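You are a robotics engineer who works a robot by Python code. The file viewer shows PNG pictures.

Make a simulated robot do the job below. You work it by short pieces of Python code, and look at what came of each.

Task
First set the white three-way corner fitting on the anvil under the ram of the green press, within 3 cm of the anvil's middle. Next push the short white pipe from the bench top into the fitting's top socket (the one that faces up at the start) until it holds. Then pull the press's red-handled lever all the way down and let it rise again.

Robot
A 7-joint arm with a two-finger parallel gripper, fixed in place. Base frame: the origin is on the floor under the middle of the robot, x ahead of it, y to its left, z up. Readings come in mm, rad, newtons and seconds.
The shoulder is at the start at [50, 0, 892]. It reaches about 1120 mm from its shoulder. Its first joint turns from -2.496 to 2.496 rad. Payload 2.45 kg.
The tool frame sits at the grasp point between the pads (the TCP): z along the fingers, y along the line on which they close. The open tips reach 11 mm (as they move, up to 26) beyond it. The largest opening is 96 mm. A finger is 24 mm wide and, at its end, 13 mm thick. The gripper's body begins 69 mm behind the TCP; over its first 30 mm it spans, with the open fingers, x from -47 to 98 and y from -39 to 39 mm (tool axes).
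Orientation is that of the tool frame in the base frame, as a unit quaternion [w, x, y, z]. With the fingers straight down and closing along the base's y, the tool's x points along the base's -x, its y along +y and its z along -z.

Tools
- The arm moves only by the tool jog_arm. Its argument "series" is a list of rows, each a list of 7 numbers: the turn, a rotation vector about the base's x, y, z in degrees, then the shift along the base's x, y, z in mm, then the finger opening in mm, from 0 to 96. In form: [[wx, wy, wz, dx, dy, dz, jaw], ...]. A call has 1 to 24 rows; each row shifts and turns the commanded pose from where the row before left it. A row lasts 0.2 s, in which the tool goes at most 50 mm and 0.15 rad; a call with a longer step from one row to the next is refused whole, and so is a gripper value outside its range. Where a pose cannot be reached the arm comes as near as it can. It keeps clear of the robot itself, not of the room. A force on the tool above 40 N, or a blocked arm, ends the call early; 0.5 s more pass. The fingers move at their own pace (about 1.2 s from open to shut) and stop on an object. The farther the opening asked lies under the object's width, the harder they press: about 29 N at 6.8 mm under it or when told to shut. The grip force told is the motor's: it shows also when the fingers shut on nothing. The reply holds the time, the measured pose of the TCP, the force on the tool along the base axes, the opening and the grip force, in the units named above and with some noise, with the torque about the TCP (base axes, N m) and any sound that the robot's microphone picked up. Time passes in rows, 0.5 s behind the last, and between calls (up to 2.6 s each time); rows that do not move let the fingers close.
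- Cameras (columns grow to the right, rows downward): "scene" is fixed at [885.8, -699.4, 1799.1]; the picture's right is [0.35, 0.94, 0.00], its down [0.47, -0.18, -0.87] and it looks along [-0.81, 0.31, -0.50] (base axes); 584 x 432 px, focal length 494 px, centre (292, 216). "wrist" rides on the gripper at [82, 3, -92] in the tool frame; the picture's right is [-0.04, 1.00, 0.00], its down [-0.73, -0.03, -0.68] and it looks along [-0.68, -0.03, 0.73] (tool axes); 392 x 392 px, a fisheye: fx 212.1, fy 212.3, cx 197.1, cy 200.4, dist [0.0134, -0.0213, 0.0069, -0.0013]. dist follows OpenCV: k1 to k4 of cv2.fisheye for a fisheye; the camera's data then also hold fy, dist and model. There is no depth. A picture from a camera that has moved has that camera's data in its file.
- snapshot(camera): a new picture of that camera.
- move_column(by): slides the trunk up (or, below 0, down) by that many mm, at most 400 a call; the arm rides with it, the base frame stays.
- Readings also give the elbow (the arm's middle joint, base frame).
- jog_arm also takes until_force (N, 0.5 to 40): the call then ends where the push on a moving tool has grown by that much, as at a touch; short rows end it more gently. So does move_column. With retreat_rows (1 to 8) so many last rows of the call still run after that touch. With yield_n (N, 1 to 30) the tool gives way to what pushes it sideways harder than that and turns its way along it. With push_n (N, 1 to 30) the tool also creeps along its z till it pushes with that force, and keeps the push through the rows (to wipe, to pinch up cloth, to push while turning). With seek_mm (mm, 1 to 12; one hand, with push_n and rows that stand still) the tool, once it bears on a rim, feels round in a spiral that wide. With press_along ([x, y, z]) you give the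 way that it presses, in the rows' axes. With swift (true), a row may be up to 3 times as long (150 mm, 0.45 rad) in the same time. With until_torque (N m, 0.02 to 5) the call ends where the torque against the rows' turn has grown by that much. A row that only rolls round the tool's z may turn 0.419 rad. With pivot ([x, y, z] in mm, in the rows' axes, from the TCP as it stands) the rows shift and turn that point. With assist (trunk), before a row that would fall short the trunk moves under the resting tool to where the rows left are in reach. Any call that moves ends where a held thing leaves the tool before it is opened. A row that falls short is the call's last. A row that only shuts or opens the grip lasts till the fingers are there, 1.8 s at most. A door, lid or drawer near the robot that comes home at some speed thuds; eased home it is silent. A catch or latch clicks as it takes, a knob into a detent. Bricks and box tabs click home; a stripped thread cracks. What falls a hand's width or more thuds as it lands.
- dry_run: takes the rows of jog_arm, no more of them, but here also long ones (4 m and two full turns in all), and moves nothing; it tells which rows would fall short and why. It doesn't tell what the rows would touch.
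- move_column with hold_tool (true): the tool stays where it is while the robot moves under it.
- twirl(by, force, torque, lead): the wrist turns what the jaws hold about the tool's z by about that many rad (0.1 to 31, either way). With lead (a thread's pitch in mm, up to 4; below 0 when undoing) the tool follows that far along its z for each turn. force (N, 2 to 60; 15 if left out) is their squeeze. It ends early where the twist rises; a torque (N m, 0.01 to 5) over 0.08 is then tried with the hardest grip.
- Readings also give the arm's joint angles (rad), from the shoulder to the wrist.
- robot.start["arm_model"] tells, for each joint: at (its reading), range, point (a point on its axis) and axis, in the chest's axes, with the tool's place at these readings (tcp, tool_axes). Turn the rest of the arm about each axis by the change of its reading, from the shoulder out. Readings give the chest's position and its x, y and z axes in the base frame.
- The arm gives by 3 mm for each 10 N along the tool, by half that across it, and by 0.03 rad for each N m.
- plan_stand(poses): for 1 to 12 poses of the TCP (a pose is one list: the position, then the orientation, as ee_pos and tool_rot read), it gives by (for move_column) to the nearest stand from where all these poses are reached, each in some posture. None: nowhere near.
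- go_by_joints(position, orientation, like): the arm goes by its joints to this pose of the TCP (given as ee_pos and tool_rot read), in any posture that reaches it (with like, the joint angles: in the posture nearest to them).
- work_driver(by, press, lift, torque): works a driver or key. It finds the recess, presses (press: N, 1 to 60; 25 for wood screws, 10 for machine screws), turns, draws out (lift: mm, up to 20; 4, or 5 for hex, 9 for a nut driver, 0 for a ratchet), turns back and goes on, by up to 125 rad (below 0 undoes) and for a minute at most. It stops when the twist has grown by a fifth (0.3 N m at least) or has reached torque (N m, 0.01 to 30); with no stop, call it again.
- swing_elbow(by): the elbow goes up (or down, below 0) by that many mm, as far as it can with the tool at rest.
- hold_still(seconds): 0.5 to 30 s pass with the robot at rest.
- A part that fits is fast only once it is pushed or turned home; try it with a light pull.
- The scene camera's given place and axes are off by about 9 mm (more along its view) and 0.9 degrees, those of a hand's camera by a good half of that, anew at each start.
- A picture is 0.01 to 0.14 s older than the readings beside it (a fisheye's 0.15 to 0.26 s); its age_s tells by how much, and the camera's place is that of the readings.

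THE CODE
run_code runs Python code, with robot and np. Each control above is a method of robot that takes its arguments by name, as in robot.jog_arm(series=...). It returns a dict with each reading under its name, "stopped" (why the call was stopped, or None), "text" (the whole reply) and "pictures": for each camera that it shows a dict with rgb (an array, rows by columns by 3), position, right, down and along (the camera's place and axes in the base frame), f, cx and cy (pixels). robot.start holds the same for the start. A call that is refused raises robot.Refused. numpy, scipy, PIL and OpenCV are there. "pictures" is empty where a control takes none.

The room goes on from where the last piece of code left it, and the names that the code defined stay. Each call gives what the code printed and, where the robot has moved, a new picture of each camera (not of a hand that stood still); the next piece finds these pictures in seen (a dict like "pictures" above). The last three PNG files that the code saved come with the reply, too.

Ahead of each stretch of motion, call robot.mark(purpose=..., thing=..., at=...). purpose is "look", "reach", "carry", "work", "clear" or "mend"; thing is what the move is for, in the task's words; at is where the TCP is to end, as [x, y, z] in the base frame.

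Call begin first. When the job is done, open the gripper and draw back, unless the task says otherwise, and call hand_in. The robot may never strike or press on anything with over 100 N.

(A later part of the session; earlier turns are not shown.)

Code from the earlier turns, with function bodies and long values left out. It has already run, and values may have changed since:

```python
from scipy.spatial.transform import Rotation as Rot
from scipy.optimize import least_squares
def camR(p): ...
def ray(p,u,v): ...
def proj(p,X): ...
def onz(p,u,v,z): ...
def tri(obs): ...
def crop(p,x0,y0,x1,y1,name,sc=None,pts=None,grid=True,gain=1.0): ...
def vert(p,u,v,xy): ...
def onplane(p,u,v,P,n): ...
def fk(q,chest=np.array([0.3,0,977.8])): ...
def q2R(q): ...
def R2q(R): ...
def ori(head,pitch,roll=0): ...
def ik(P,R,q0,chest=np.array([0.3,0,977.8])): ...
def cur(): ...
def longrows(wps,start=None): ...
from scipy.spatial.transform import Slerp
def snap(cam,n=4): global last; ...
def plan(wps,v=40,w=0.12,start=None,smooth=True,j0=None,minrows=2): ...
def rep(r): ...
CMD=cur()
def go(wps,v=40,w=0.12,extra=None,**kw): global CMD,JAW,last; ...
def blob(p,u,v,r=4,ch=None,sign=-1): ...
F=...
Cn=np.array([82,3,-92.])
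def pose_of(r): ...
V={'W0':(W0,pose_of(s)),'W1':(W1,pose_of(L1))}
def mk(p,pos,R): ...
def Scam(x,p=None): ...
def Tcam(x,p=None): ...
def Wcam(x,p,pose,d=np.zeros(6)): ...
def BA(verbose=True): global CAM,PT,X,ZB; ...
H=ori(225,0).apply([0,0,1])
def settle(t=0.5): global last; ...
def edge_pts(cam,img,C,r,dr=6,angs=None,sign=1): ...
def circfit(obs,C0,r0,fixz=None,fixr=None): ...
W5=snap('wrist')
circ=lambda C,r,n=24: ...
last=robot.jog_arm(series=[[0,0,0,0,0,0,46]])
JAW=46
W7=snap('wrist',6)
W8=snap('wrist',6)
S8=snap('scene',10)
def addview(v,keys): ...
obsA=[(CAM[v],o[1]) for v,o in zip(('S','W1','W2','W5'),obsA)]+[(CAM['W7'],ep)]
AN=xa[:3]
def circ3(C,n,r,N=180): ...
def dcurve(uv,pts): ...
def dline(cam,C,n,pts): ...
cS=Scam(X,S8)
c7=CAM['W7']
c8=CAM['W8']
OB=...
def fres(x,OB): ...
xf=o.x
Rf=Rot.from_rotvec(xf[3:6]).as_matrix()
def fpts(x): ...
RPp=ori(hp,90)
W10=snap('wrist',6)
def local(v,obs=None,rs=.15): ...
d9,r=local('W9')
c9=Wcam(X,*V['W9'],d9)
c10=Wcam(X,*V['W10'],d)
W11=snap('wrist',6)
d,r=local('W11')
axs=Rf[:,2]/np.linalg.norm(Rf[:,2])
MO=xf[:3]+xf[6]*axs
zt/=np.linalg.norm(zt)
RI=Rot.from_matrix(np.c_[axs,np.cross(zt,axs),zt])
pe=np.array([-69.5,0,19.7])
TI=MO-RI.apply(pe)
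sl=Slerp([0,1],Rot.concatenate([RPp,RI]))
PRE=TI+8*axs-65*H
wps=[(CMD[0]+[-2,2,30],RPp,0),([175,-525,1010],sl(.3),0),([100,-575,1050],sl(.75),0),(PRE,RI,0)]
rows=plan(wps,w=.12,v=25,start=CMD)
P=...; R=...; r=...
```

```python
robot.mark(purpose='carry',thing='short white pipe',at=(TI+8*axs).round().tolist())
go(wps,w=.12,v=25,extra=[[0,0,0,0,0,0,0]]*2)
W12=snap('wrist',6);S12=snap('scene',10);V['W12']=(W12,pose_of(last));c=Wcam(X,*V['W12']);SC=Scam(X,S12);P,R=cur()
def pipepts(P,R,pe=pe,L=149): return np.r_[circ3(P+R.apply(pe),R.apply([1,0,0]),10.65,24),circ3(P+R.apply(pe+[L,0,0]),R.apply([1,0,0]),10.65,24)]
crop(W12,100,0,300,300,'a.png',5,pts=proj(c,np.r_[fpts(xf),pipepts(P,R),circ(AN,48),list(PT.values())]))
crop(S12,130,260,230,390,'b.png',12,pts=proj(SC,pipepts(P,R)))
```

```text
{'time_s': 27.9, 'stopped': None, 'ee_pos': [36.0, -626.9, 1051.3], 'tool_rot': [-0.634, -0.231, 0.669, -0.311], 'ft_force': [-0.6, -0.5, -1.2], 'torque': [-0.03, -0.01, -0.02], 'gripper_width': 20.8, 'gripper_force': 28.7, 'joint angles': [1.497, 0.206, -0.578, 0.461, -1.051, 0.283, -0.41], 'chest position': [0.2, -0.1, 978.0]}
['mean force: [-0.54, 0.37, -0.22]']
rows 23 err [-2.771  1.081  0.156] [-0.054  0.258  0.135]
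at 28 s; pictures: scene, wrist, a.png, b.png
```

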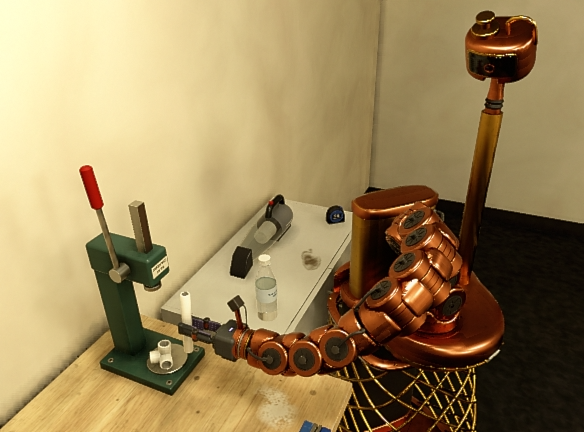

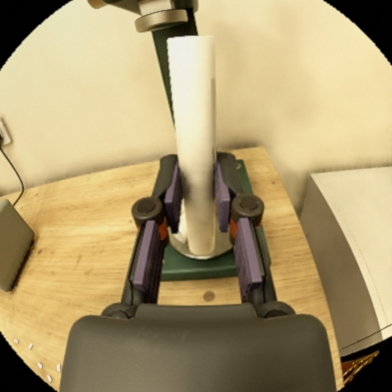

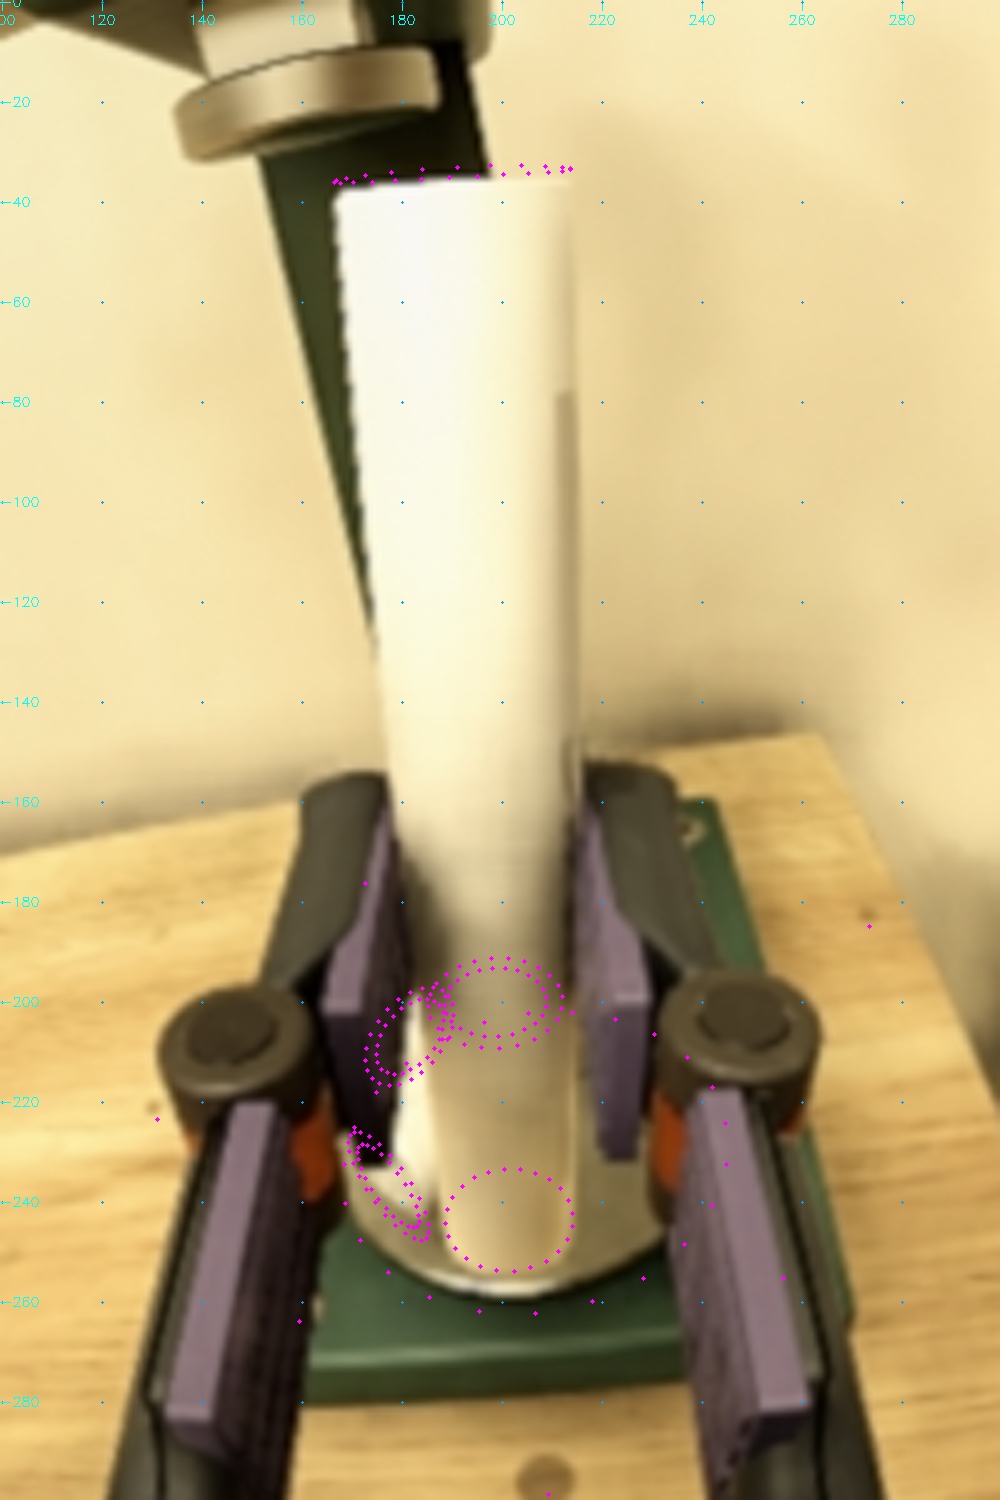

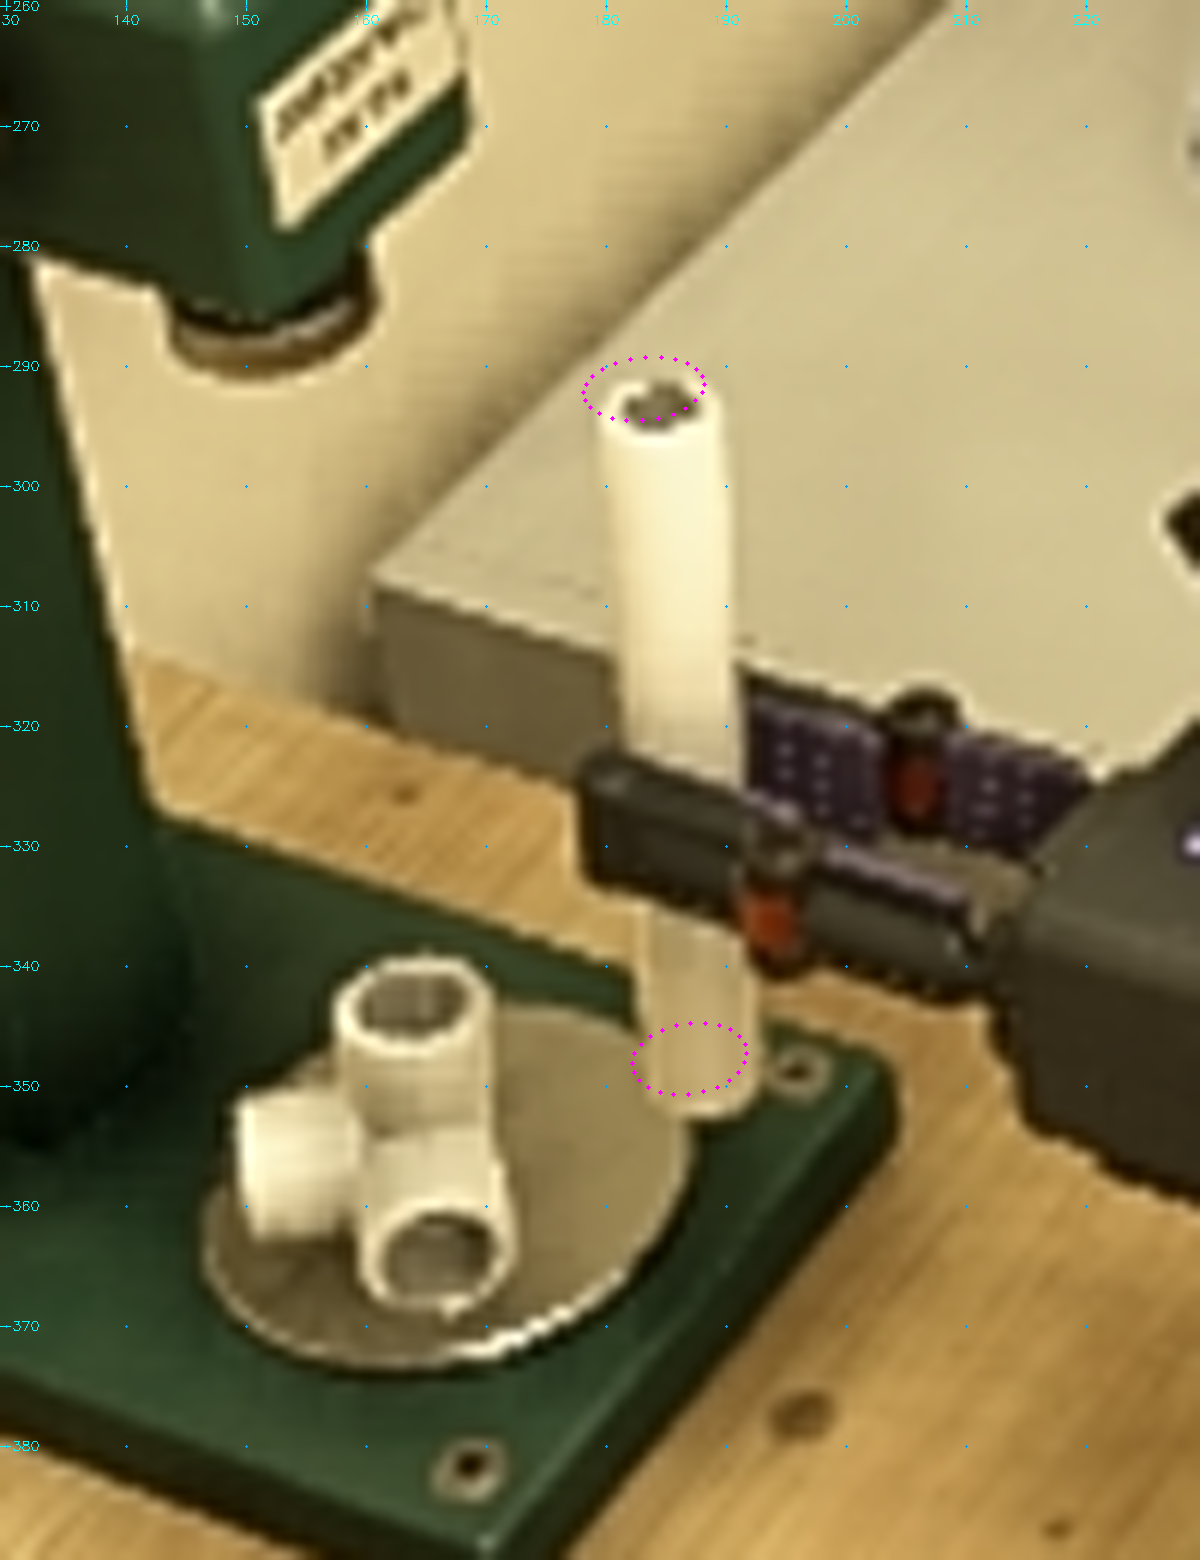

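```python
F['B']['W12']=blob(W12,208.7,295.8,7.5);F['J']['W12']=blob(W12,273.3,182.3,3.2);F['G']['W12']=blob(W12,130.3,221.2,2.2)
F['b4']={'W12':blob(W12,237,165.3,1.6),'W8':blob(W8,234,65,1.8),'W7':blob(W7,255.5,78,2),'W5':blob(W5,238.5,63.5,1.8)}
print(F['B']['W12'],F['J']['W12'],F['G']['W12'],F['b4'])
for MODE in('cam','ee'):
    BA(False)
    for i,v in enumerate(V): print(v,X[18+6*i:24+6*i], V[v][0]['position']-V[v][1][0]-V[v][1][1].apply(Cn))
crop(W12,165,195,240,270,'a.png',16)
crop(W11,165,195,240,270,'b.png',16)
```

```text
(208.64029718341098, 295.7100133067199) (273.07596201899054, 182.32733633183406) (130.20797952774222, 221.02012329882513) {'W12': (235.76781609195402, 165.34942528735633), 'W8': (234.0111731843576, 64.46536312849163), 'W7': (255.4035012809565, 78.04184457728437), 'W5': (238.03758784115053, 63.508988396796866)}
cam cost 66.33018957608549 scene [ 1.235 -3.715 -3.905 -0.147 -0.434  1.08 ] wrist [ 1.284  2.318  7.662  0.402 -0.564  0.247] zb 898.8000099838376 0.8861979475836629 [ 9.099 19.868 11.54  42.438 11.218]
W0 [ 0.  0.  0.  0. -0.  0.] [ 1.9   -0.016  2.094]
W1 [ 1.448  0.512 -0.454  0.167 -0.235 -0.01 ] [ 0.639 -1.919 -0.436]
W2 [-0.101 -0.111  0.331 -0.045  0.02  -0.069] [ 0.896 -2.36  -1.828]
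W3 [ 0.7   -0.292  0.494 -0.09  -0.025  0.068] [ 0.496 -1.66   1.172]
W4 [-0.01  -0.24   0.341 -0.06  -0.003 -0.013] [ 1.793 -1.616  0.144]
W5 [ 0.524 -0.062  0.497 -0.03  -0.011 -0.034] [-0.407  0.307  0.994]
W6 [ 0. -0.  0. -0. -0.  0.] [-0.295  1.285 -1.078]
W7 [ 0.299 -0.298  0.708 -0.01   0.02  -0.017] [-0.083  1.355 -1.109]
W8 [-1.638 -2.129 -0.639 -0.058  0.017  0.095] [1.775 1.318 1.635]
W9 [-0.765  0.693 -0.493  0.073  0.023  0.202] [ 0.574 -1.218 -0.882]
W10 [-1.457  0.488  0.22   0.004  0.025 -0.101] [ 1.875 -0.836  0.483]
W11 [ 0.  0.  0.  0. -0. -0.] [ 1.874 -0.977  0.6  ]
W12 [ 0.329  1.387 -0.952  0.173 -0.077 -0.037] [ 0.559 -0.651  0.389]
ee cost 58.23845274977121 scene [ 0.579 -1.439 -6.372  0.004 -0.447  0.977] wrist [ 0.979  2.148  8.168  0.469 -0.412  0.062] zb 897.6655222836526 0.8732343701039559 [ 9.549 20.294 11.524 42.408 11.188]
W0 [ 0.  0. -0. -0.  0.  0.] [ 1.9   -0.016  2.094]
W1 [ 1.15   0.353 -0.324  0.099 -0.179 -0.007] [ 0.639 -1.919 -0.436]
W2 [ 0.181 -0.462 -0.441  0.071 -0.042 -0.031] [ 0.896 -2.36  -1.828]
W3 [ 0.319 -0.591  1.163 -0.182 -0.018  0.024] [ 0.496 -1.66   1.172]
W4 [ 0.508 -0.38   0.476 -0.079 -0.013  0.075] [ 1.793 -1.616  0.144]
W5 [-0.299 -0.208  1.    -0.069  0.08   0.042] [-0.407  0.307  0.994]
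W6 [-0.  0. -0. -0.  0. -0.] [-0.295  1.285 -1.078]
W7 [-0.607  0.581 -0.254  0.079  0.051 -0.073] [-0.083  1.355 -1.109]
W8 [-0.293 -1.055 -0.158 -0.071 -0.012  0.166] [1.775 1.318 1.635]
W9 [-0.904  0.544 -1.     0.094 -0.002  0.195] [ 0.574 -1.218 -0.882]
W10 [-0.509  0.445  0.785 -0.     0.035 -0.094] [ 1.875 -0.836  0.483]
W11 [-0. -0. -0.  0.  0.  0.] [ 1.874 -0.977  0.6  ]
W12 [ 0.468  0.855 -1.041  0.146 -0.111 -0.034] [ 0.559 -0.651  0.389]
at 28 s; pictures: a.png, b.png
```

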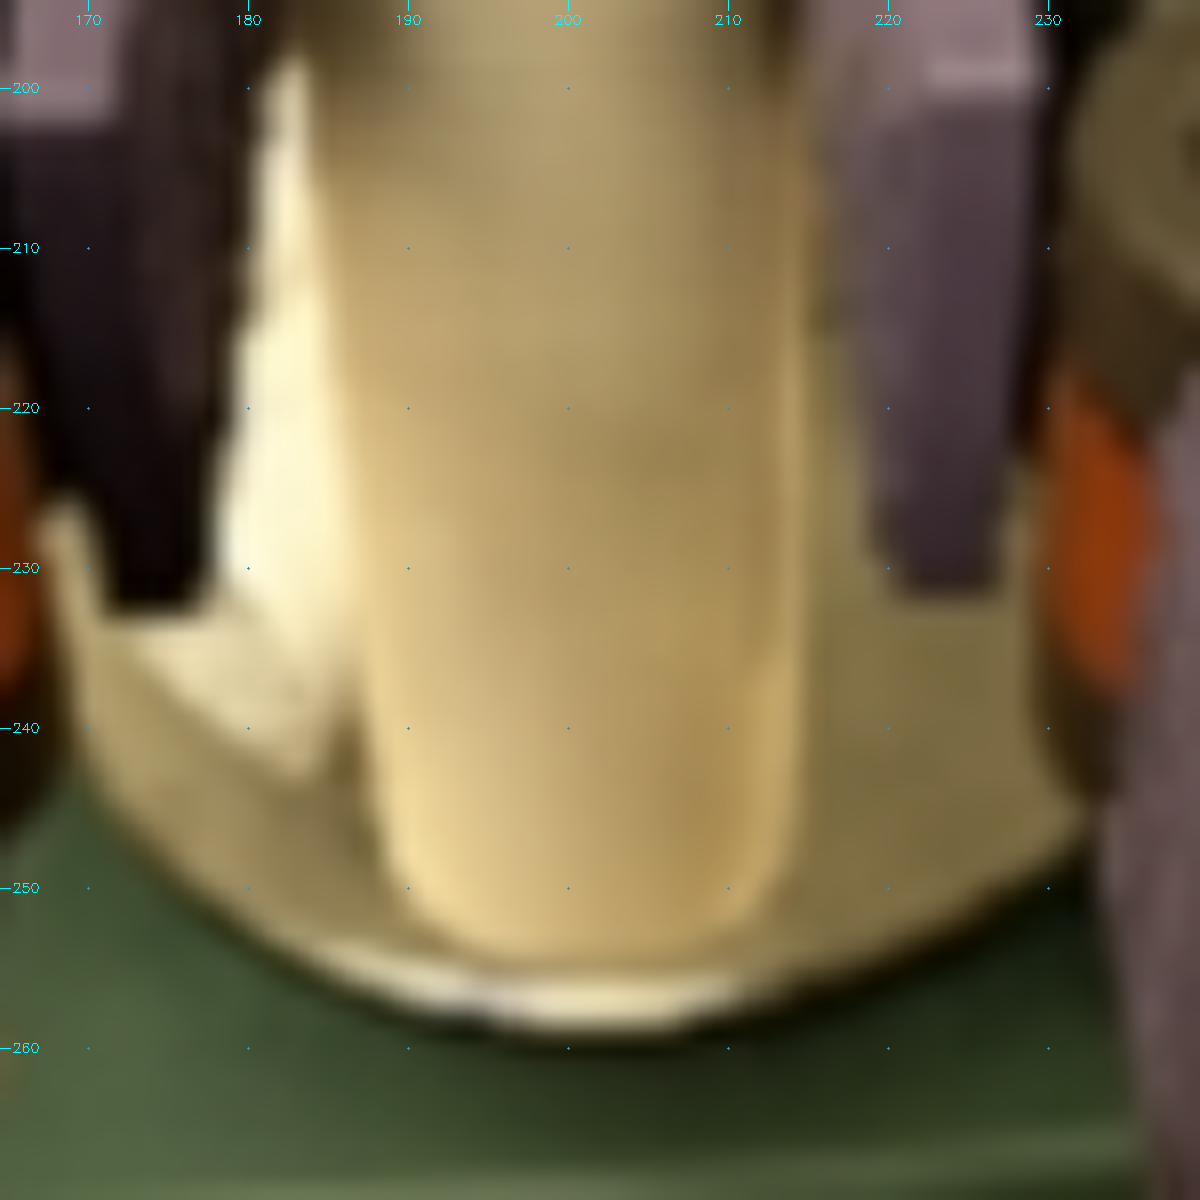

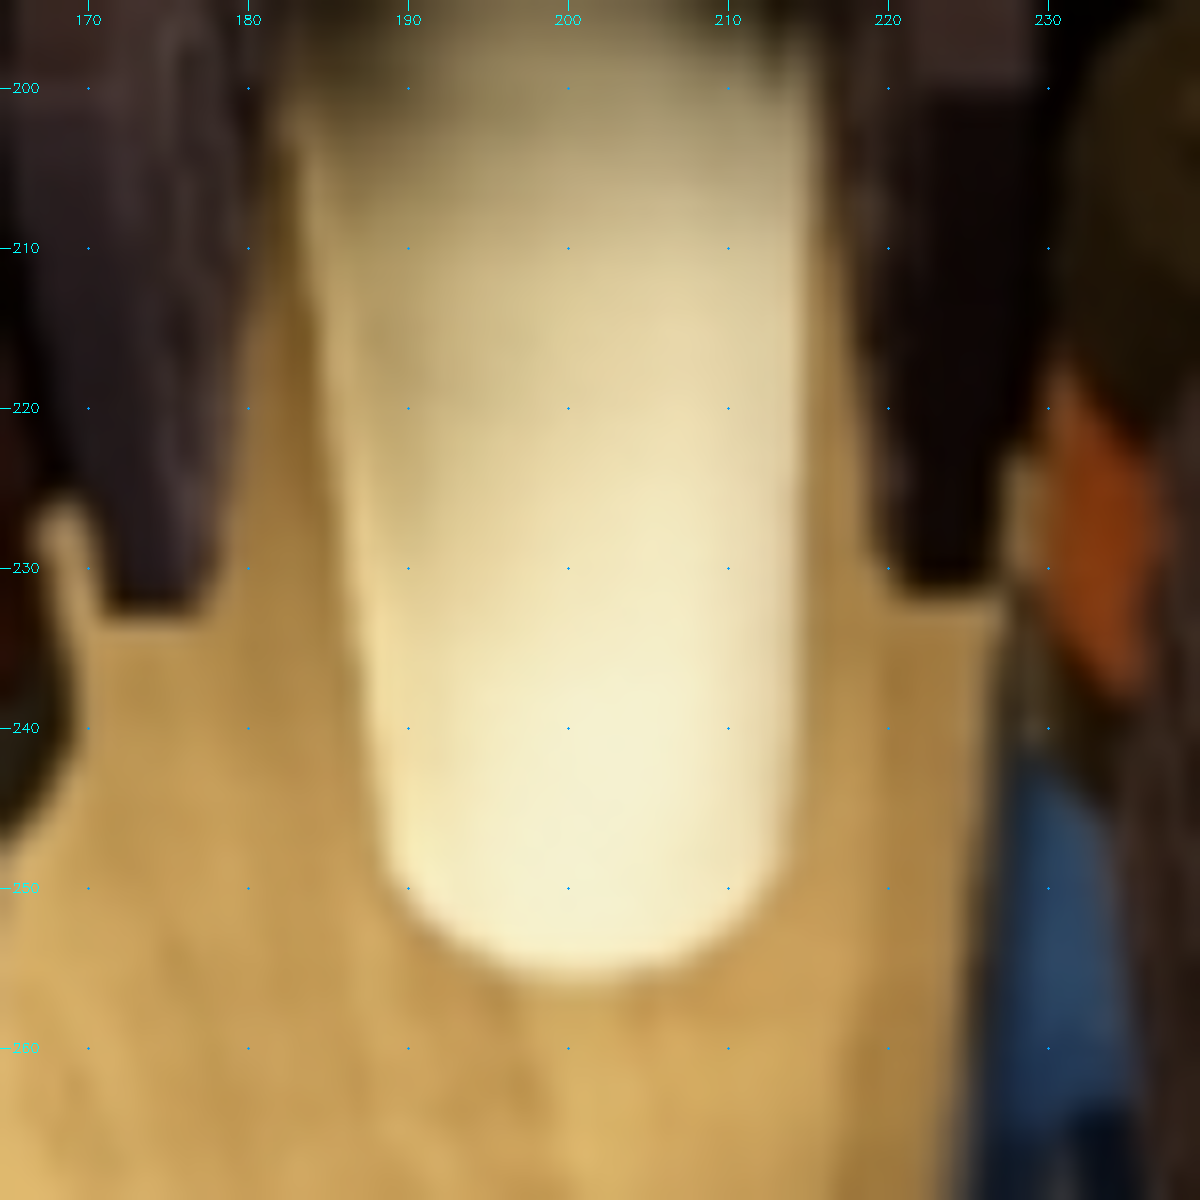

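```python
def refit():
    global OB,cS,c7,c8,xf,Rf,MO,axs,AN,obsA
    n={id(cS):Scam(X,S8),id(c7):CAM['W7'],id(c8):CAM['W8']};OB=[(n[id(o[0])],*o[1:]) for o in OB];cS,c7,c8=n.values()
    xf=least_squares(fres,xf,args=(OB,),loss='soft_l1',f_scale=.4,x_scale=[1,1,1,.03,.03,.03,1,1,1]).x
    Rf=Rot.from_rotvec(xf[3:6]).as_matrix();axs=Rf[:,2];MO=xf[:3]+xf[6]*axs
    obsA=[(CAM[v],o[1]) for v,o in zip(('S','W1','W2','W5','W7'),obsA)];AN=circfit(obsA,AN,48)[0][:3]
    print('fit',xf,axs,'MO',MO,'AN',AN)
refit()
c12=CAM['W12'];SC=Scam(X,S12)
def pfit(cw,cs,ob,x0):
    def f(x):
        lo_,hi_=x[:3],x[3:6];a=(hi_-lo_)/np.linalg.norm(hi_-lo_);r=[]
        for c,t,pts in ob:
            if t=='s': r.append((dline(c,lo_,a,pts)-10.65)*c['f']/np.linalg.norm(lo_-c['position']))
            elif t=='c': r.append(2*(proj(c,hi_)[0]-pts[0]))
            else: r.append(dcurve(proj(c,circ3(lo_ if t=='lo' else hi_,a,10.65)),np.array(pts)))
        return np.concatenate(r)
    o=least_squares(f,x0);return o.x,o.fun
WOB=[('s',[(166.4,40),(168.3,64),(169.7,80),(173.6,120),(187.3,240),(214.8,220),(214.7,238),(213.6,40),(215.3,80),(216,120)]),('lo',[(201,254.8),(193,253.3),(209.5,253),(189.3,250),(213,250)]),('c',[(190,36.7)])]
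P,R=cur()
xp,r=pfit(c12,SC,[(c12,*o) for o in WOB]+[(SC,'s',[(179.4,297),(181.1,319),(182.3,341),(189.8,297),(191.4,321),(192.6,343)]),(SC,'c',[(184.5,293.2)]),(SC,'lo',[(188,352.8),(191,351.7)])],np.r_[P+R.apply(pe),P+R.apply(pe+[149,0,0])])
a=xp[3:]-xp[:3];print(xp,r.round(1),np.linalg.norm(a),a/np.linalg.norm(a))
print('tool',R.inv().apply(xp[:3]-P),R.inv().apply(xp[3:]-P),'to mouth in tool axes',R.inv().apply(MO-xp[:3]))
print('ram near edge',onplane(c12,162,23.5,AN-19*H,H)-AN,'left/right',onplane(c12,136.5,30.5,AN,H)-AN,onplane(c12,187.5,21,AN,H)-AN,'pipe top',xp[5]-AN[2])
print(proj(SC,MO))
```

```text
fit [ -10.119 -697.042  942.488   -0.091   -0.094   -0.048   34.097   11.031   14.423] [-0.092  0.093  0.991] MO [ -13.246 -693.862  976.292] AN [ -13.791 -693.406  928.521]
[  30.544 -644.752  979.013   17.288 -631.55  1127.945] [-0.1  0.   0.1  0.1  0.6  0.2  0.6 -0.3  0.2  0.3  0.8 -0.1  0.  -0.6 -0.5  0.  -0.   0.2  0.1  0.3  0.   0.2  0.1 -0.   0.1 -0.4 -0.2] 150.10259540862015 [-0.088  0.088  0.992]
tool [-72.773   0.258  16.671] [77.329  0.467 16.316] to mouth in tool axes [-2.992 -3.213 65.708]
ram near edge [ 10.347  16.523 214.329] left/right [ 12.628 -12.628 216.512] [-14.206  14.206 214.446] pipe top 199.4243182913724
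[[163.715 343.142]]
at 28 s; pictures: none, as the robot has not moved
```

```python
pe=R.inv().apply(xp[:3]-P)
go([(CMD[0]+RI.apply([4,-3.2,35]),RI,0),(CMD[0]+RI.apply([4,-3.2,65.7]),RI,0)],v=14,extra=[[0,0,0,0,0,0,0]]*1)
def look(name,keys=('B','J','G')):
    global W,S,cw,SC
    W=snap('wrist',6);S=snap('scene',10);V[name]=(W,pose_of(last));SC=Scam(X,S)
    i=list(V).index('W12');cw=Wcam(X,*V[name],X[18+6*i:24+6*i]);P,R=cur()
    print('predicted to mouth',R.inv().apply(MO-P-R.apply(pe)))
    crop(W,165,215,240,290,'a.png',16,gain=1.15)
    crop(S,135,270,200,375,'b.png',14)
    crop(W,60,0,340,320,'c.png',4,pts=proj(cw,list(PT.values())))
look('W13')
```

```text
{'time_s': 30.1, 'stopped': None, 'ee_pos': [-6.5, -676.5, 1053.8], 'tool_rot': [-0.635, -0.232, 0.669, -0.31], 'ft_force': [0.3, 0.5, -0.7], 'torque': [0.0, -0.03, -0.07], 'gripper_width': 20.8, 'gripper_force': 28.3, 'joint angles': [1.651, 0.225, -0.522, 0.426, -1.262, 0.295, -0.398], 'chest position': [0.2, -0.1, 978.0]}
rows 8 err [-0.722 -0.121 -1.314] [0.069 0.396 0.104]
predicted to mouth [-5.035  1.633  0.555]
at 30 s; pictures: scene, wrist, a.png, b.png, c.png
```

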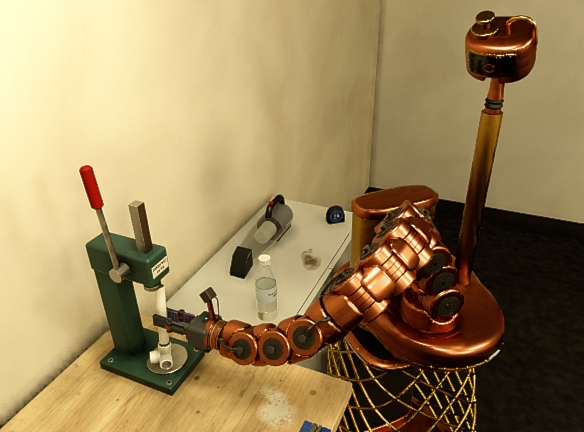

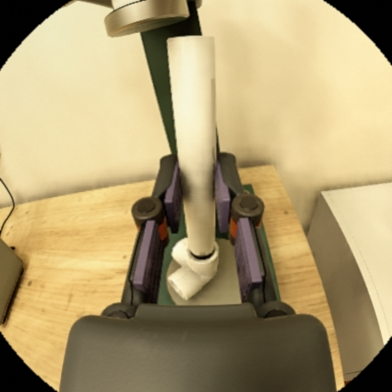

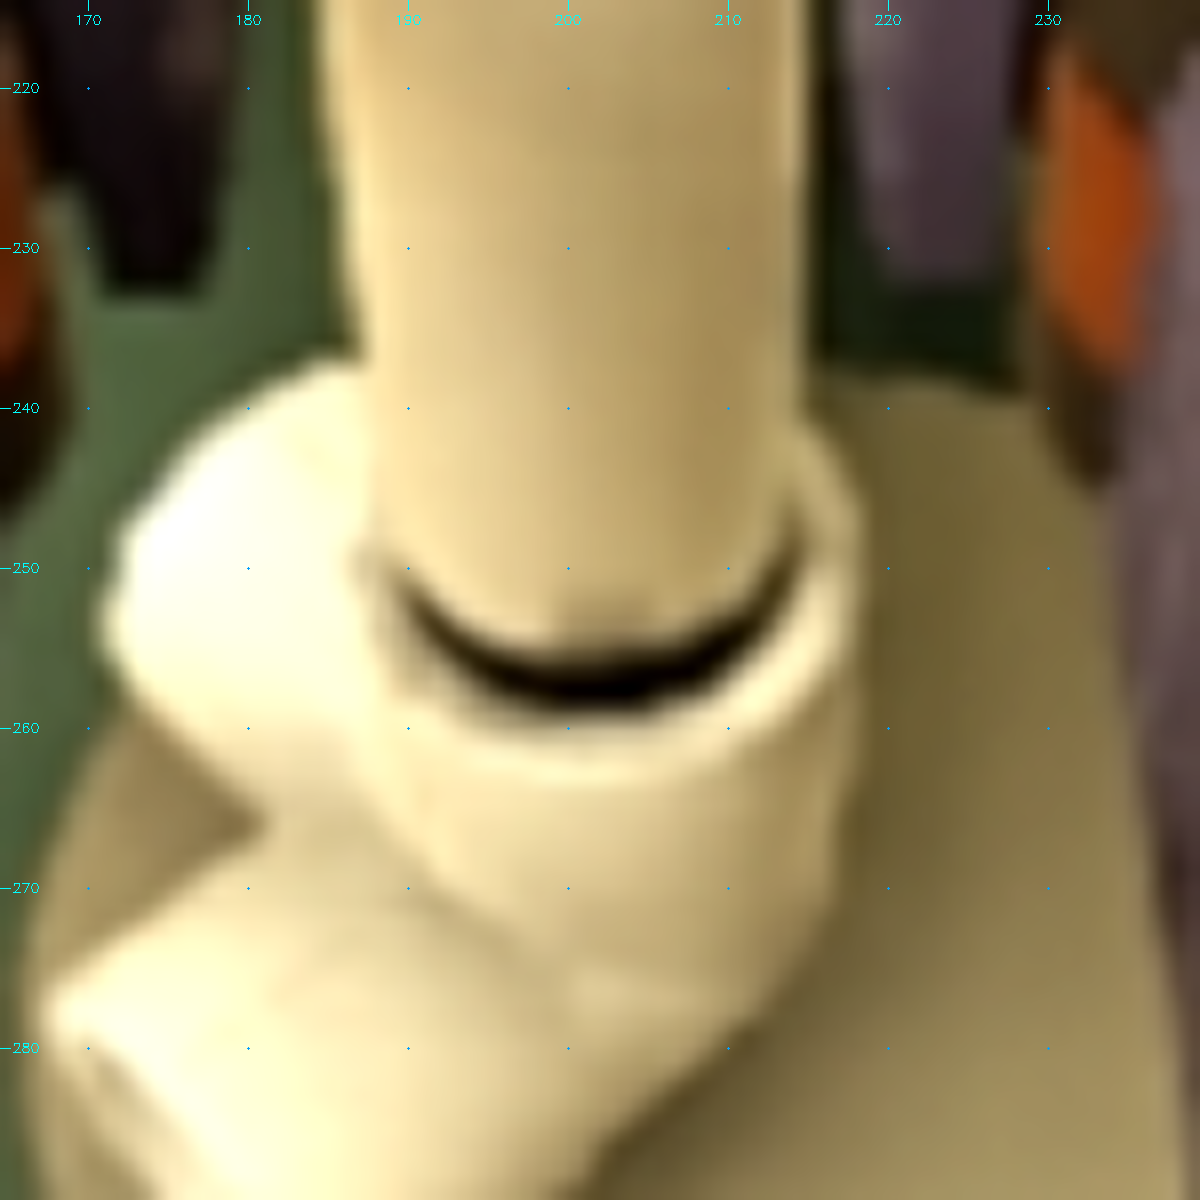

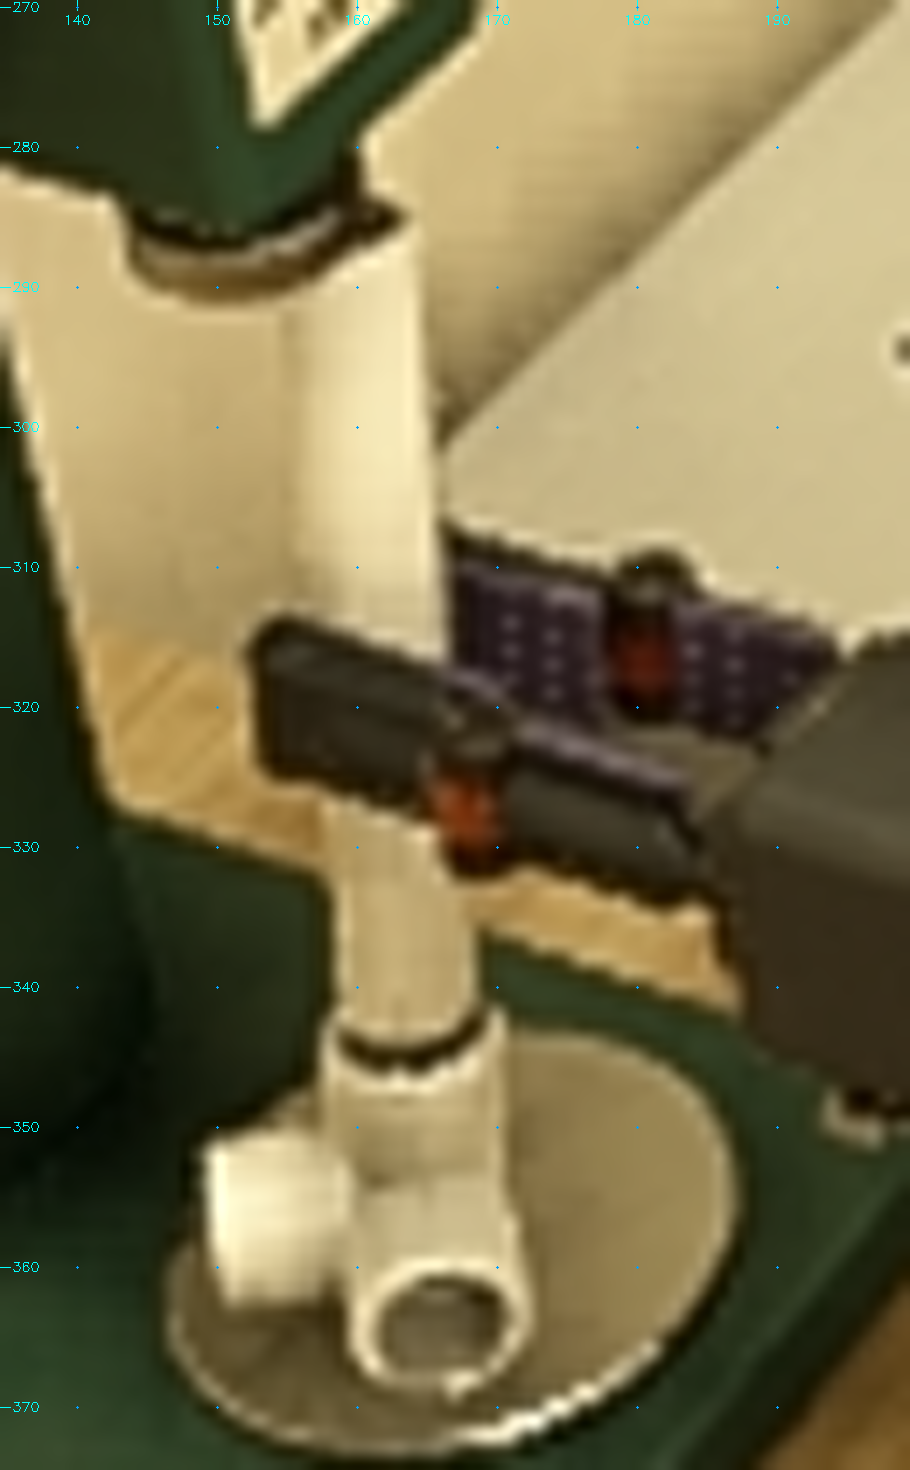

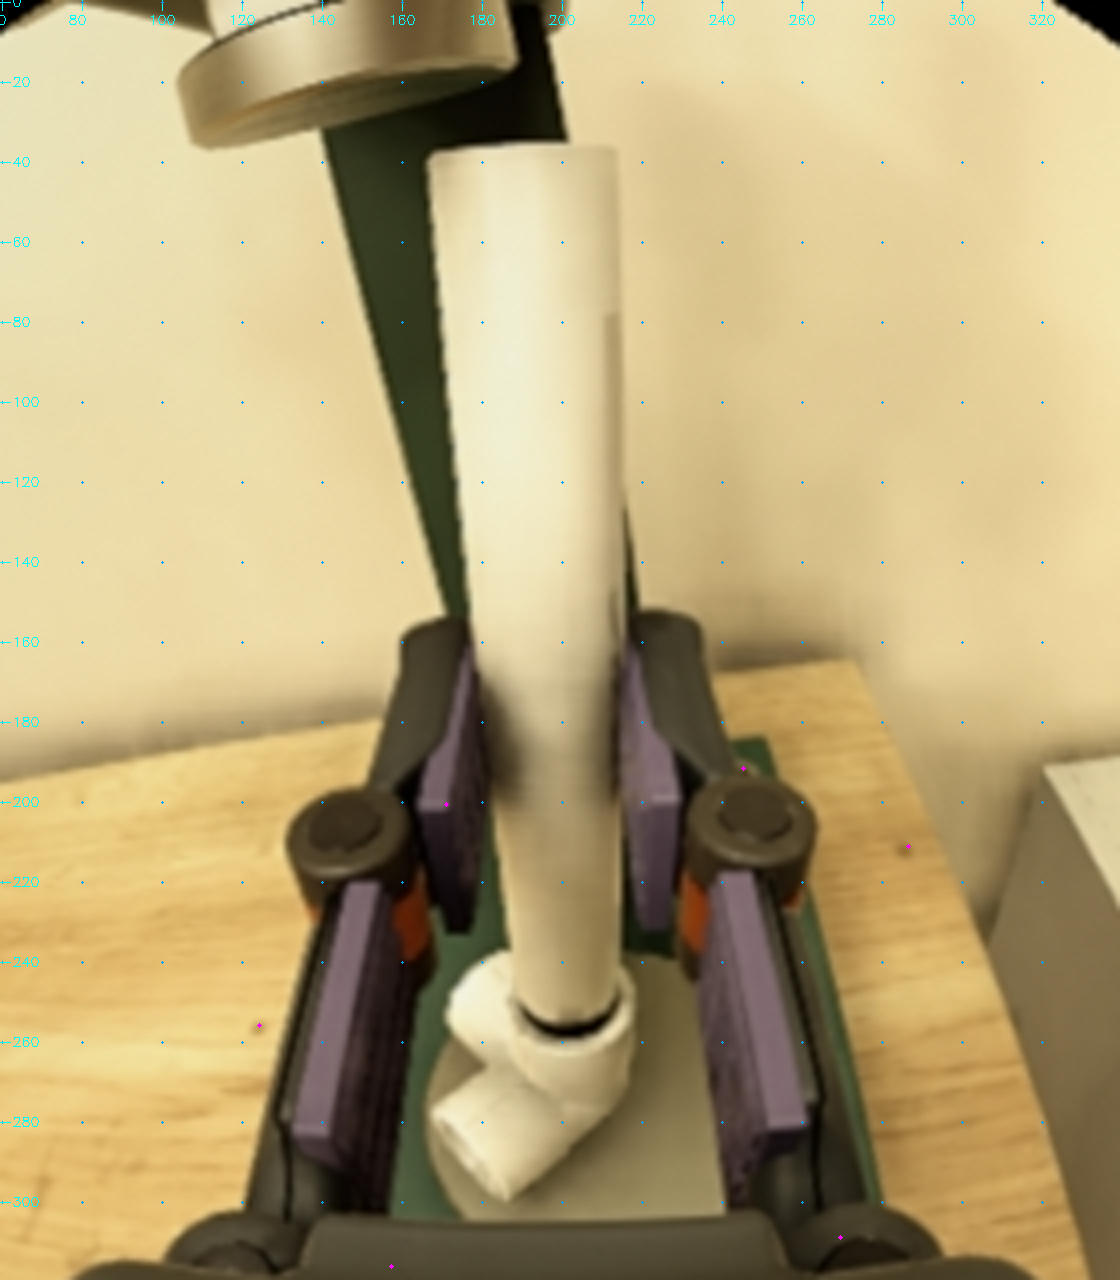

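```python
P13=cur()[0].copy()
robot.mark(purpose='work',thing='short white pipe into the top socket',at=(P13+RI.apply([-24,0,0])).round().tolist())
go([(CMD[0]+RI.apply([-13,0.2,0]),RI,0)],v=2,until_force=4)
print(RI.inv().apply(cur()[0]-P13))
look('W14')
```

```text
{'time_s': 31.9, 'stopped': "stopped in row 7: the force on the tool changed by as much as was asked; the commanded pose now lies on the row's line, as far along as the tool got", 'ee_pos': [-5.6, -676.1, 1049.1], 'tool_rot': [-0.634, -0.23, 0.669, -0.311], 'ft_force': [-0.3, -0.3, -0.4], 'torque': [0.02, -0.01, 0.02], 'gripper_width': 20.8, 'gripper_force': 28.7, 'joint angles': [1.655, 0.23, -0.525, 0.424, -1.26, 0.297, -0.387], 'chest position': [0.3, -0.1, 978.0]}
["stopped in row 7: the force on the tool changed by as much as was asked; the commanded pose now lies on the row's line, as far along as the tool got"]
rows 9 err [-0.894  1.239  6.907] [-0.126  0.222  0.058]
[-4.713  0.24  -0.89 ]
predicted to mouth [-0.323  1.742  1.438]
at 32 s; pictures: scene, wrist, a.png, b.png, c.png
```

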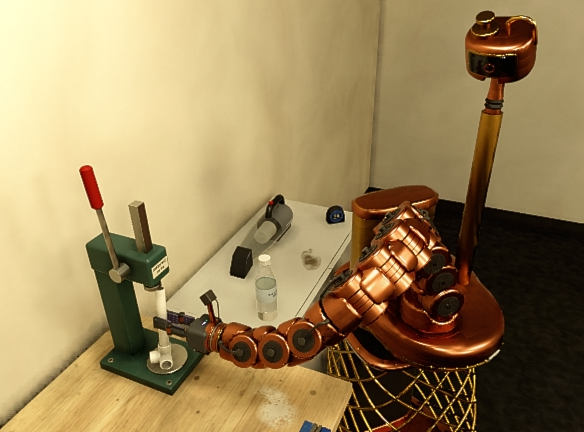

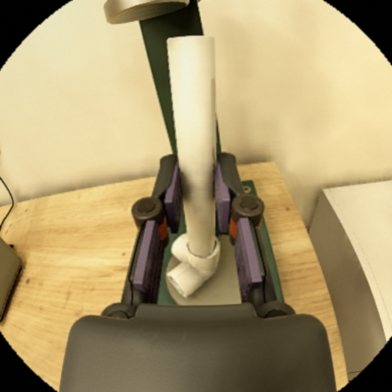

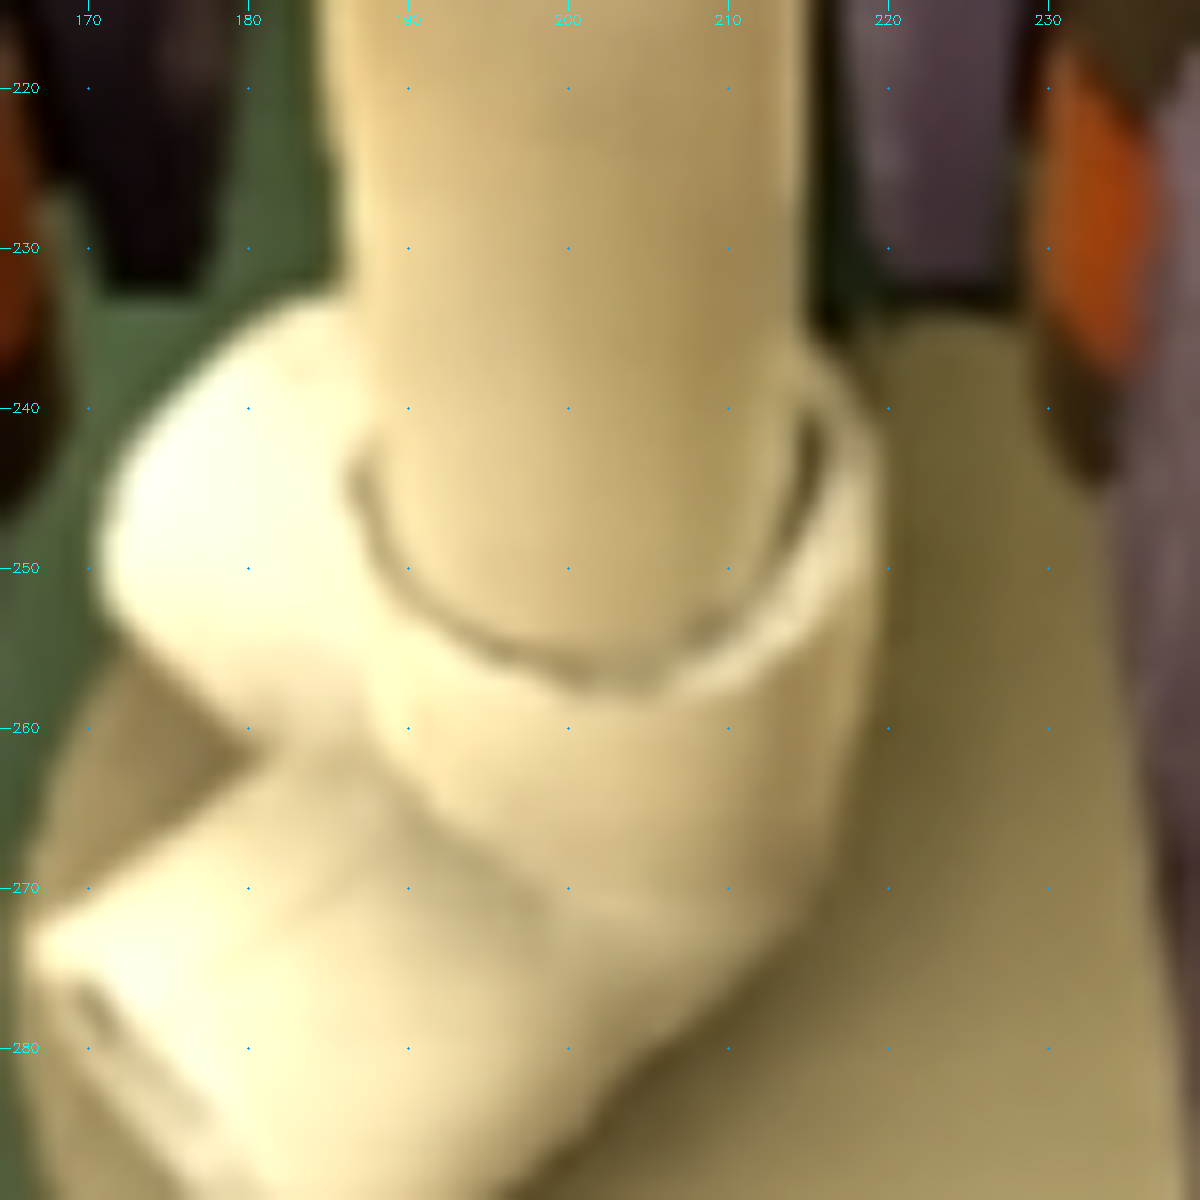

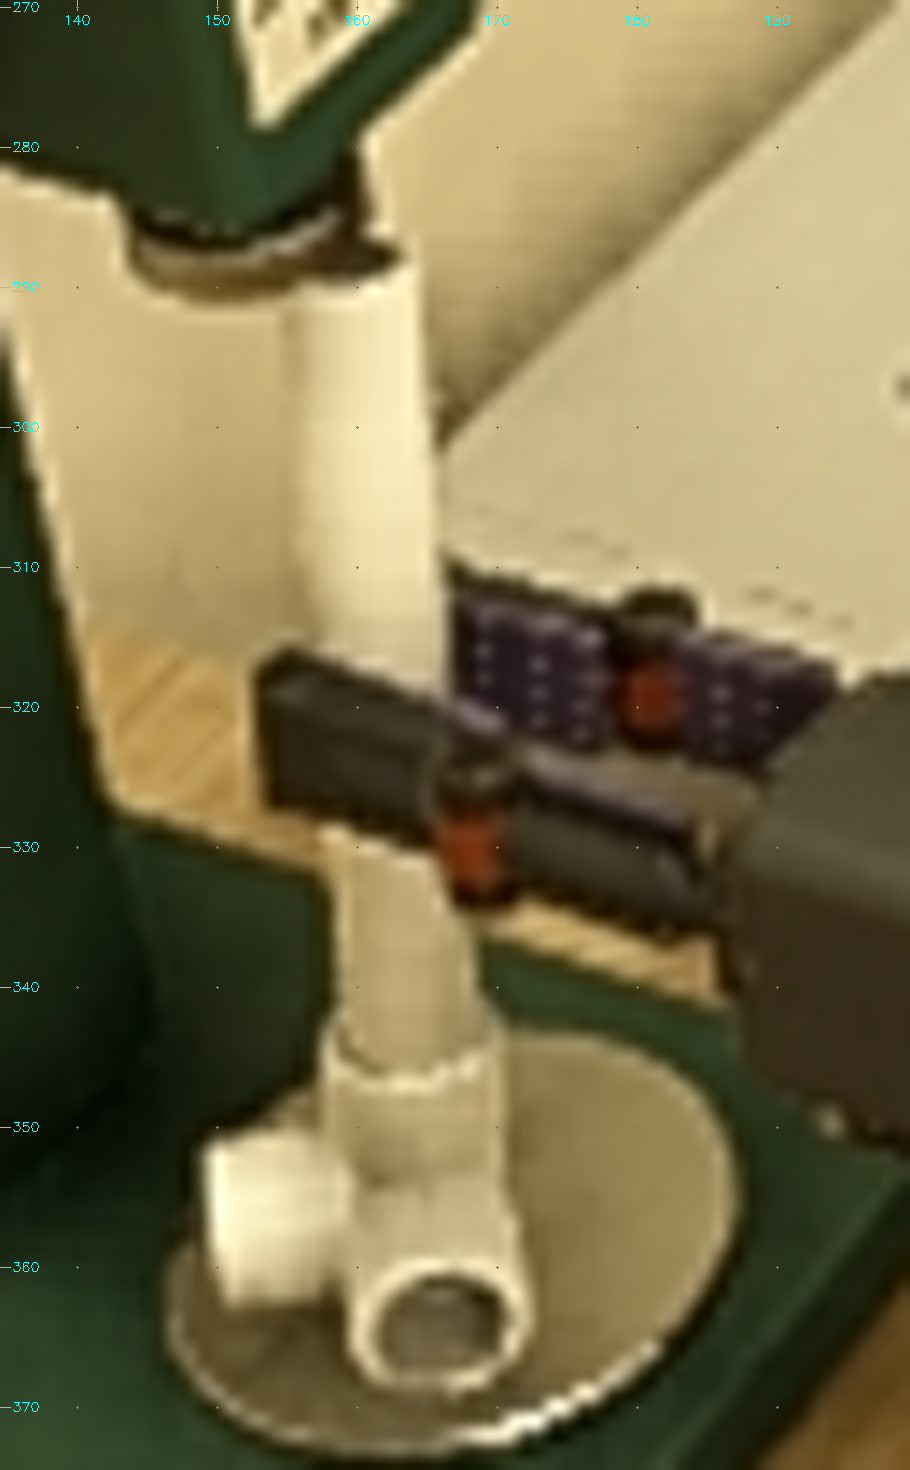

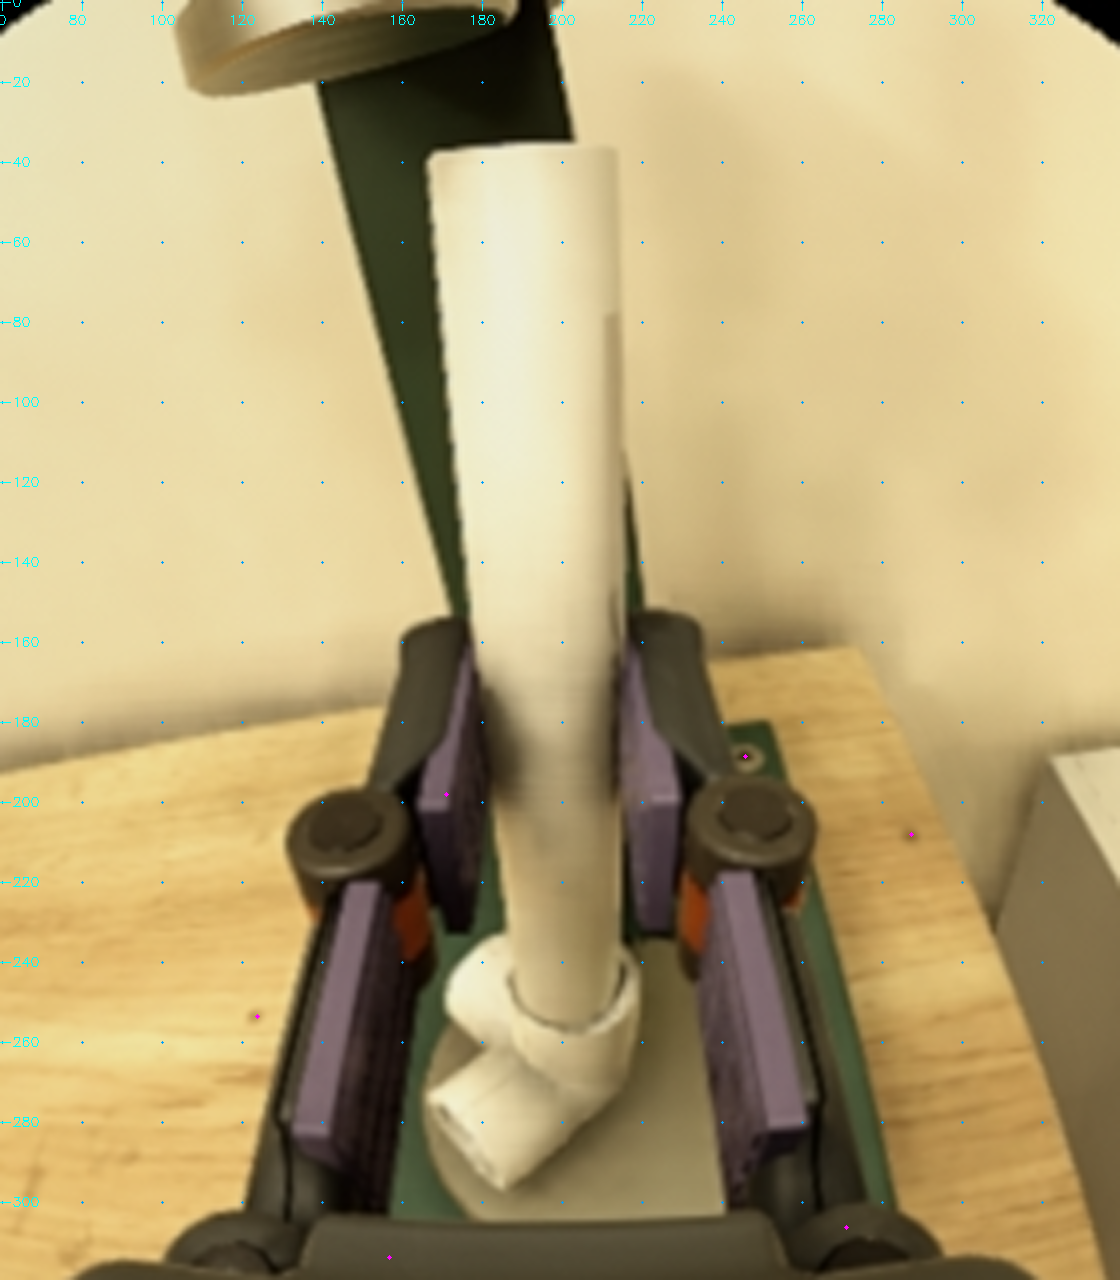

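```python
def rel(steps,jaw=None,frame=None,**kw):
    global last,JAW
    JAW=JAW if jaw is None else jaw;Rm=RI if frame is None else frame
    last=robot.jog_arm(series=[[0,0,0,*map(float,Rm.apply(s_)),JAW] for s_ in steps],**kw);rep(last);print('from P13',RI.inv().apply(cur()[0]-P13))
rel([[0.3,0.4,0.6],[0,0.4,0.6]])
look('W15')
```

```text
{'time_s': 32.5, 'stopped': None, 'ee_pos': [-7.6, -674.5, 1047.4], 'tool_rot': [-0.634, -0.23, 0.669, -0.311], 'ft_force': [0.5, -1.0, 1.0], 'torque': [0.0, -0.02, 0.02], 'gripper_width': 20.8, 'gripper_force': 28.5, 'joint angles': [1.656, 0.23, -0.527, 0.426, -1.26, 0.297, -0.382], 'chest position': [0.2, -0.1, 978.0]}
from P13 [-6.077  2.979 -0.599]
predicted to mouth [ 1.046 -0.996  1.157]
at 33 s; pictures: scene, wrist, a.png, b.png, c.png
```

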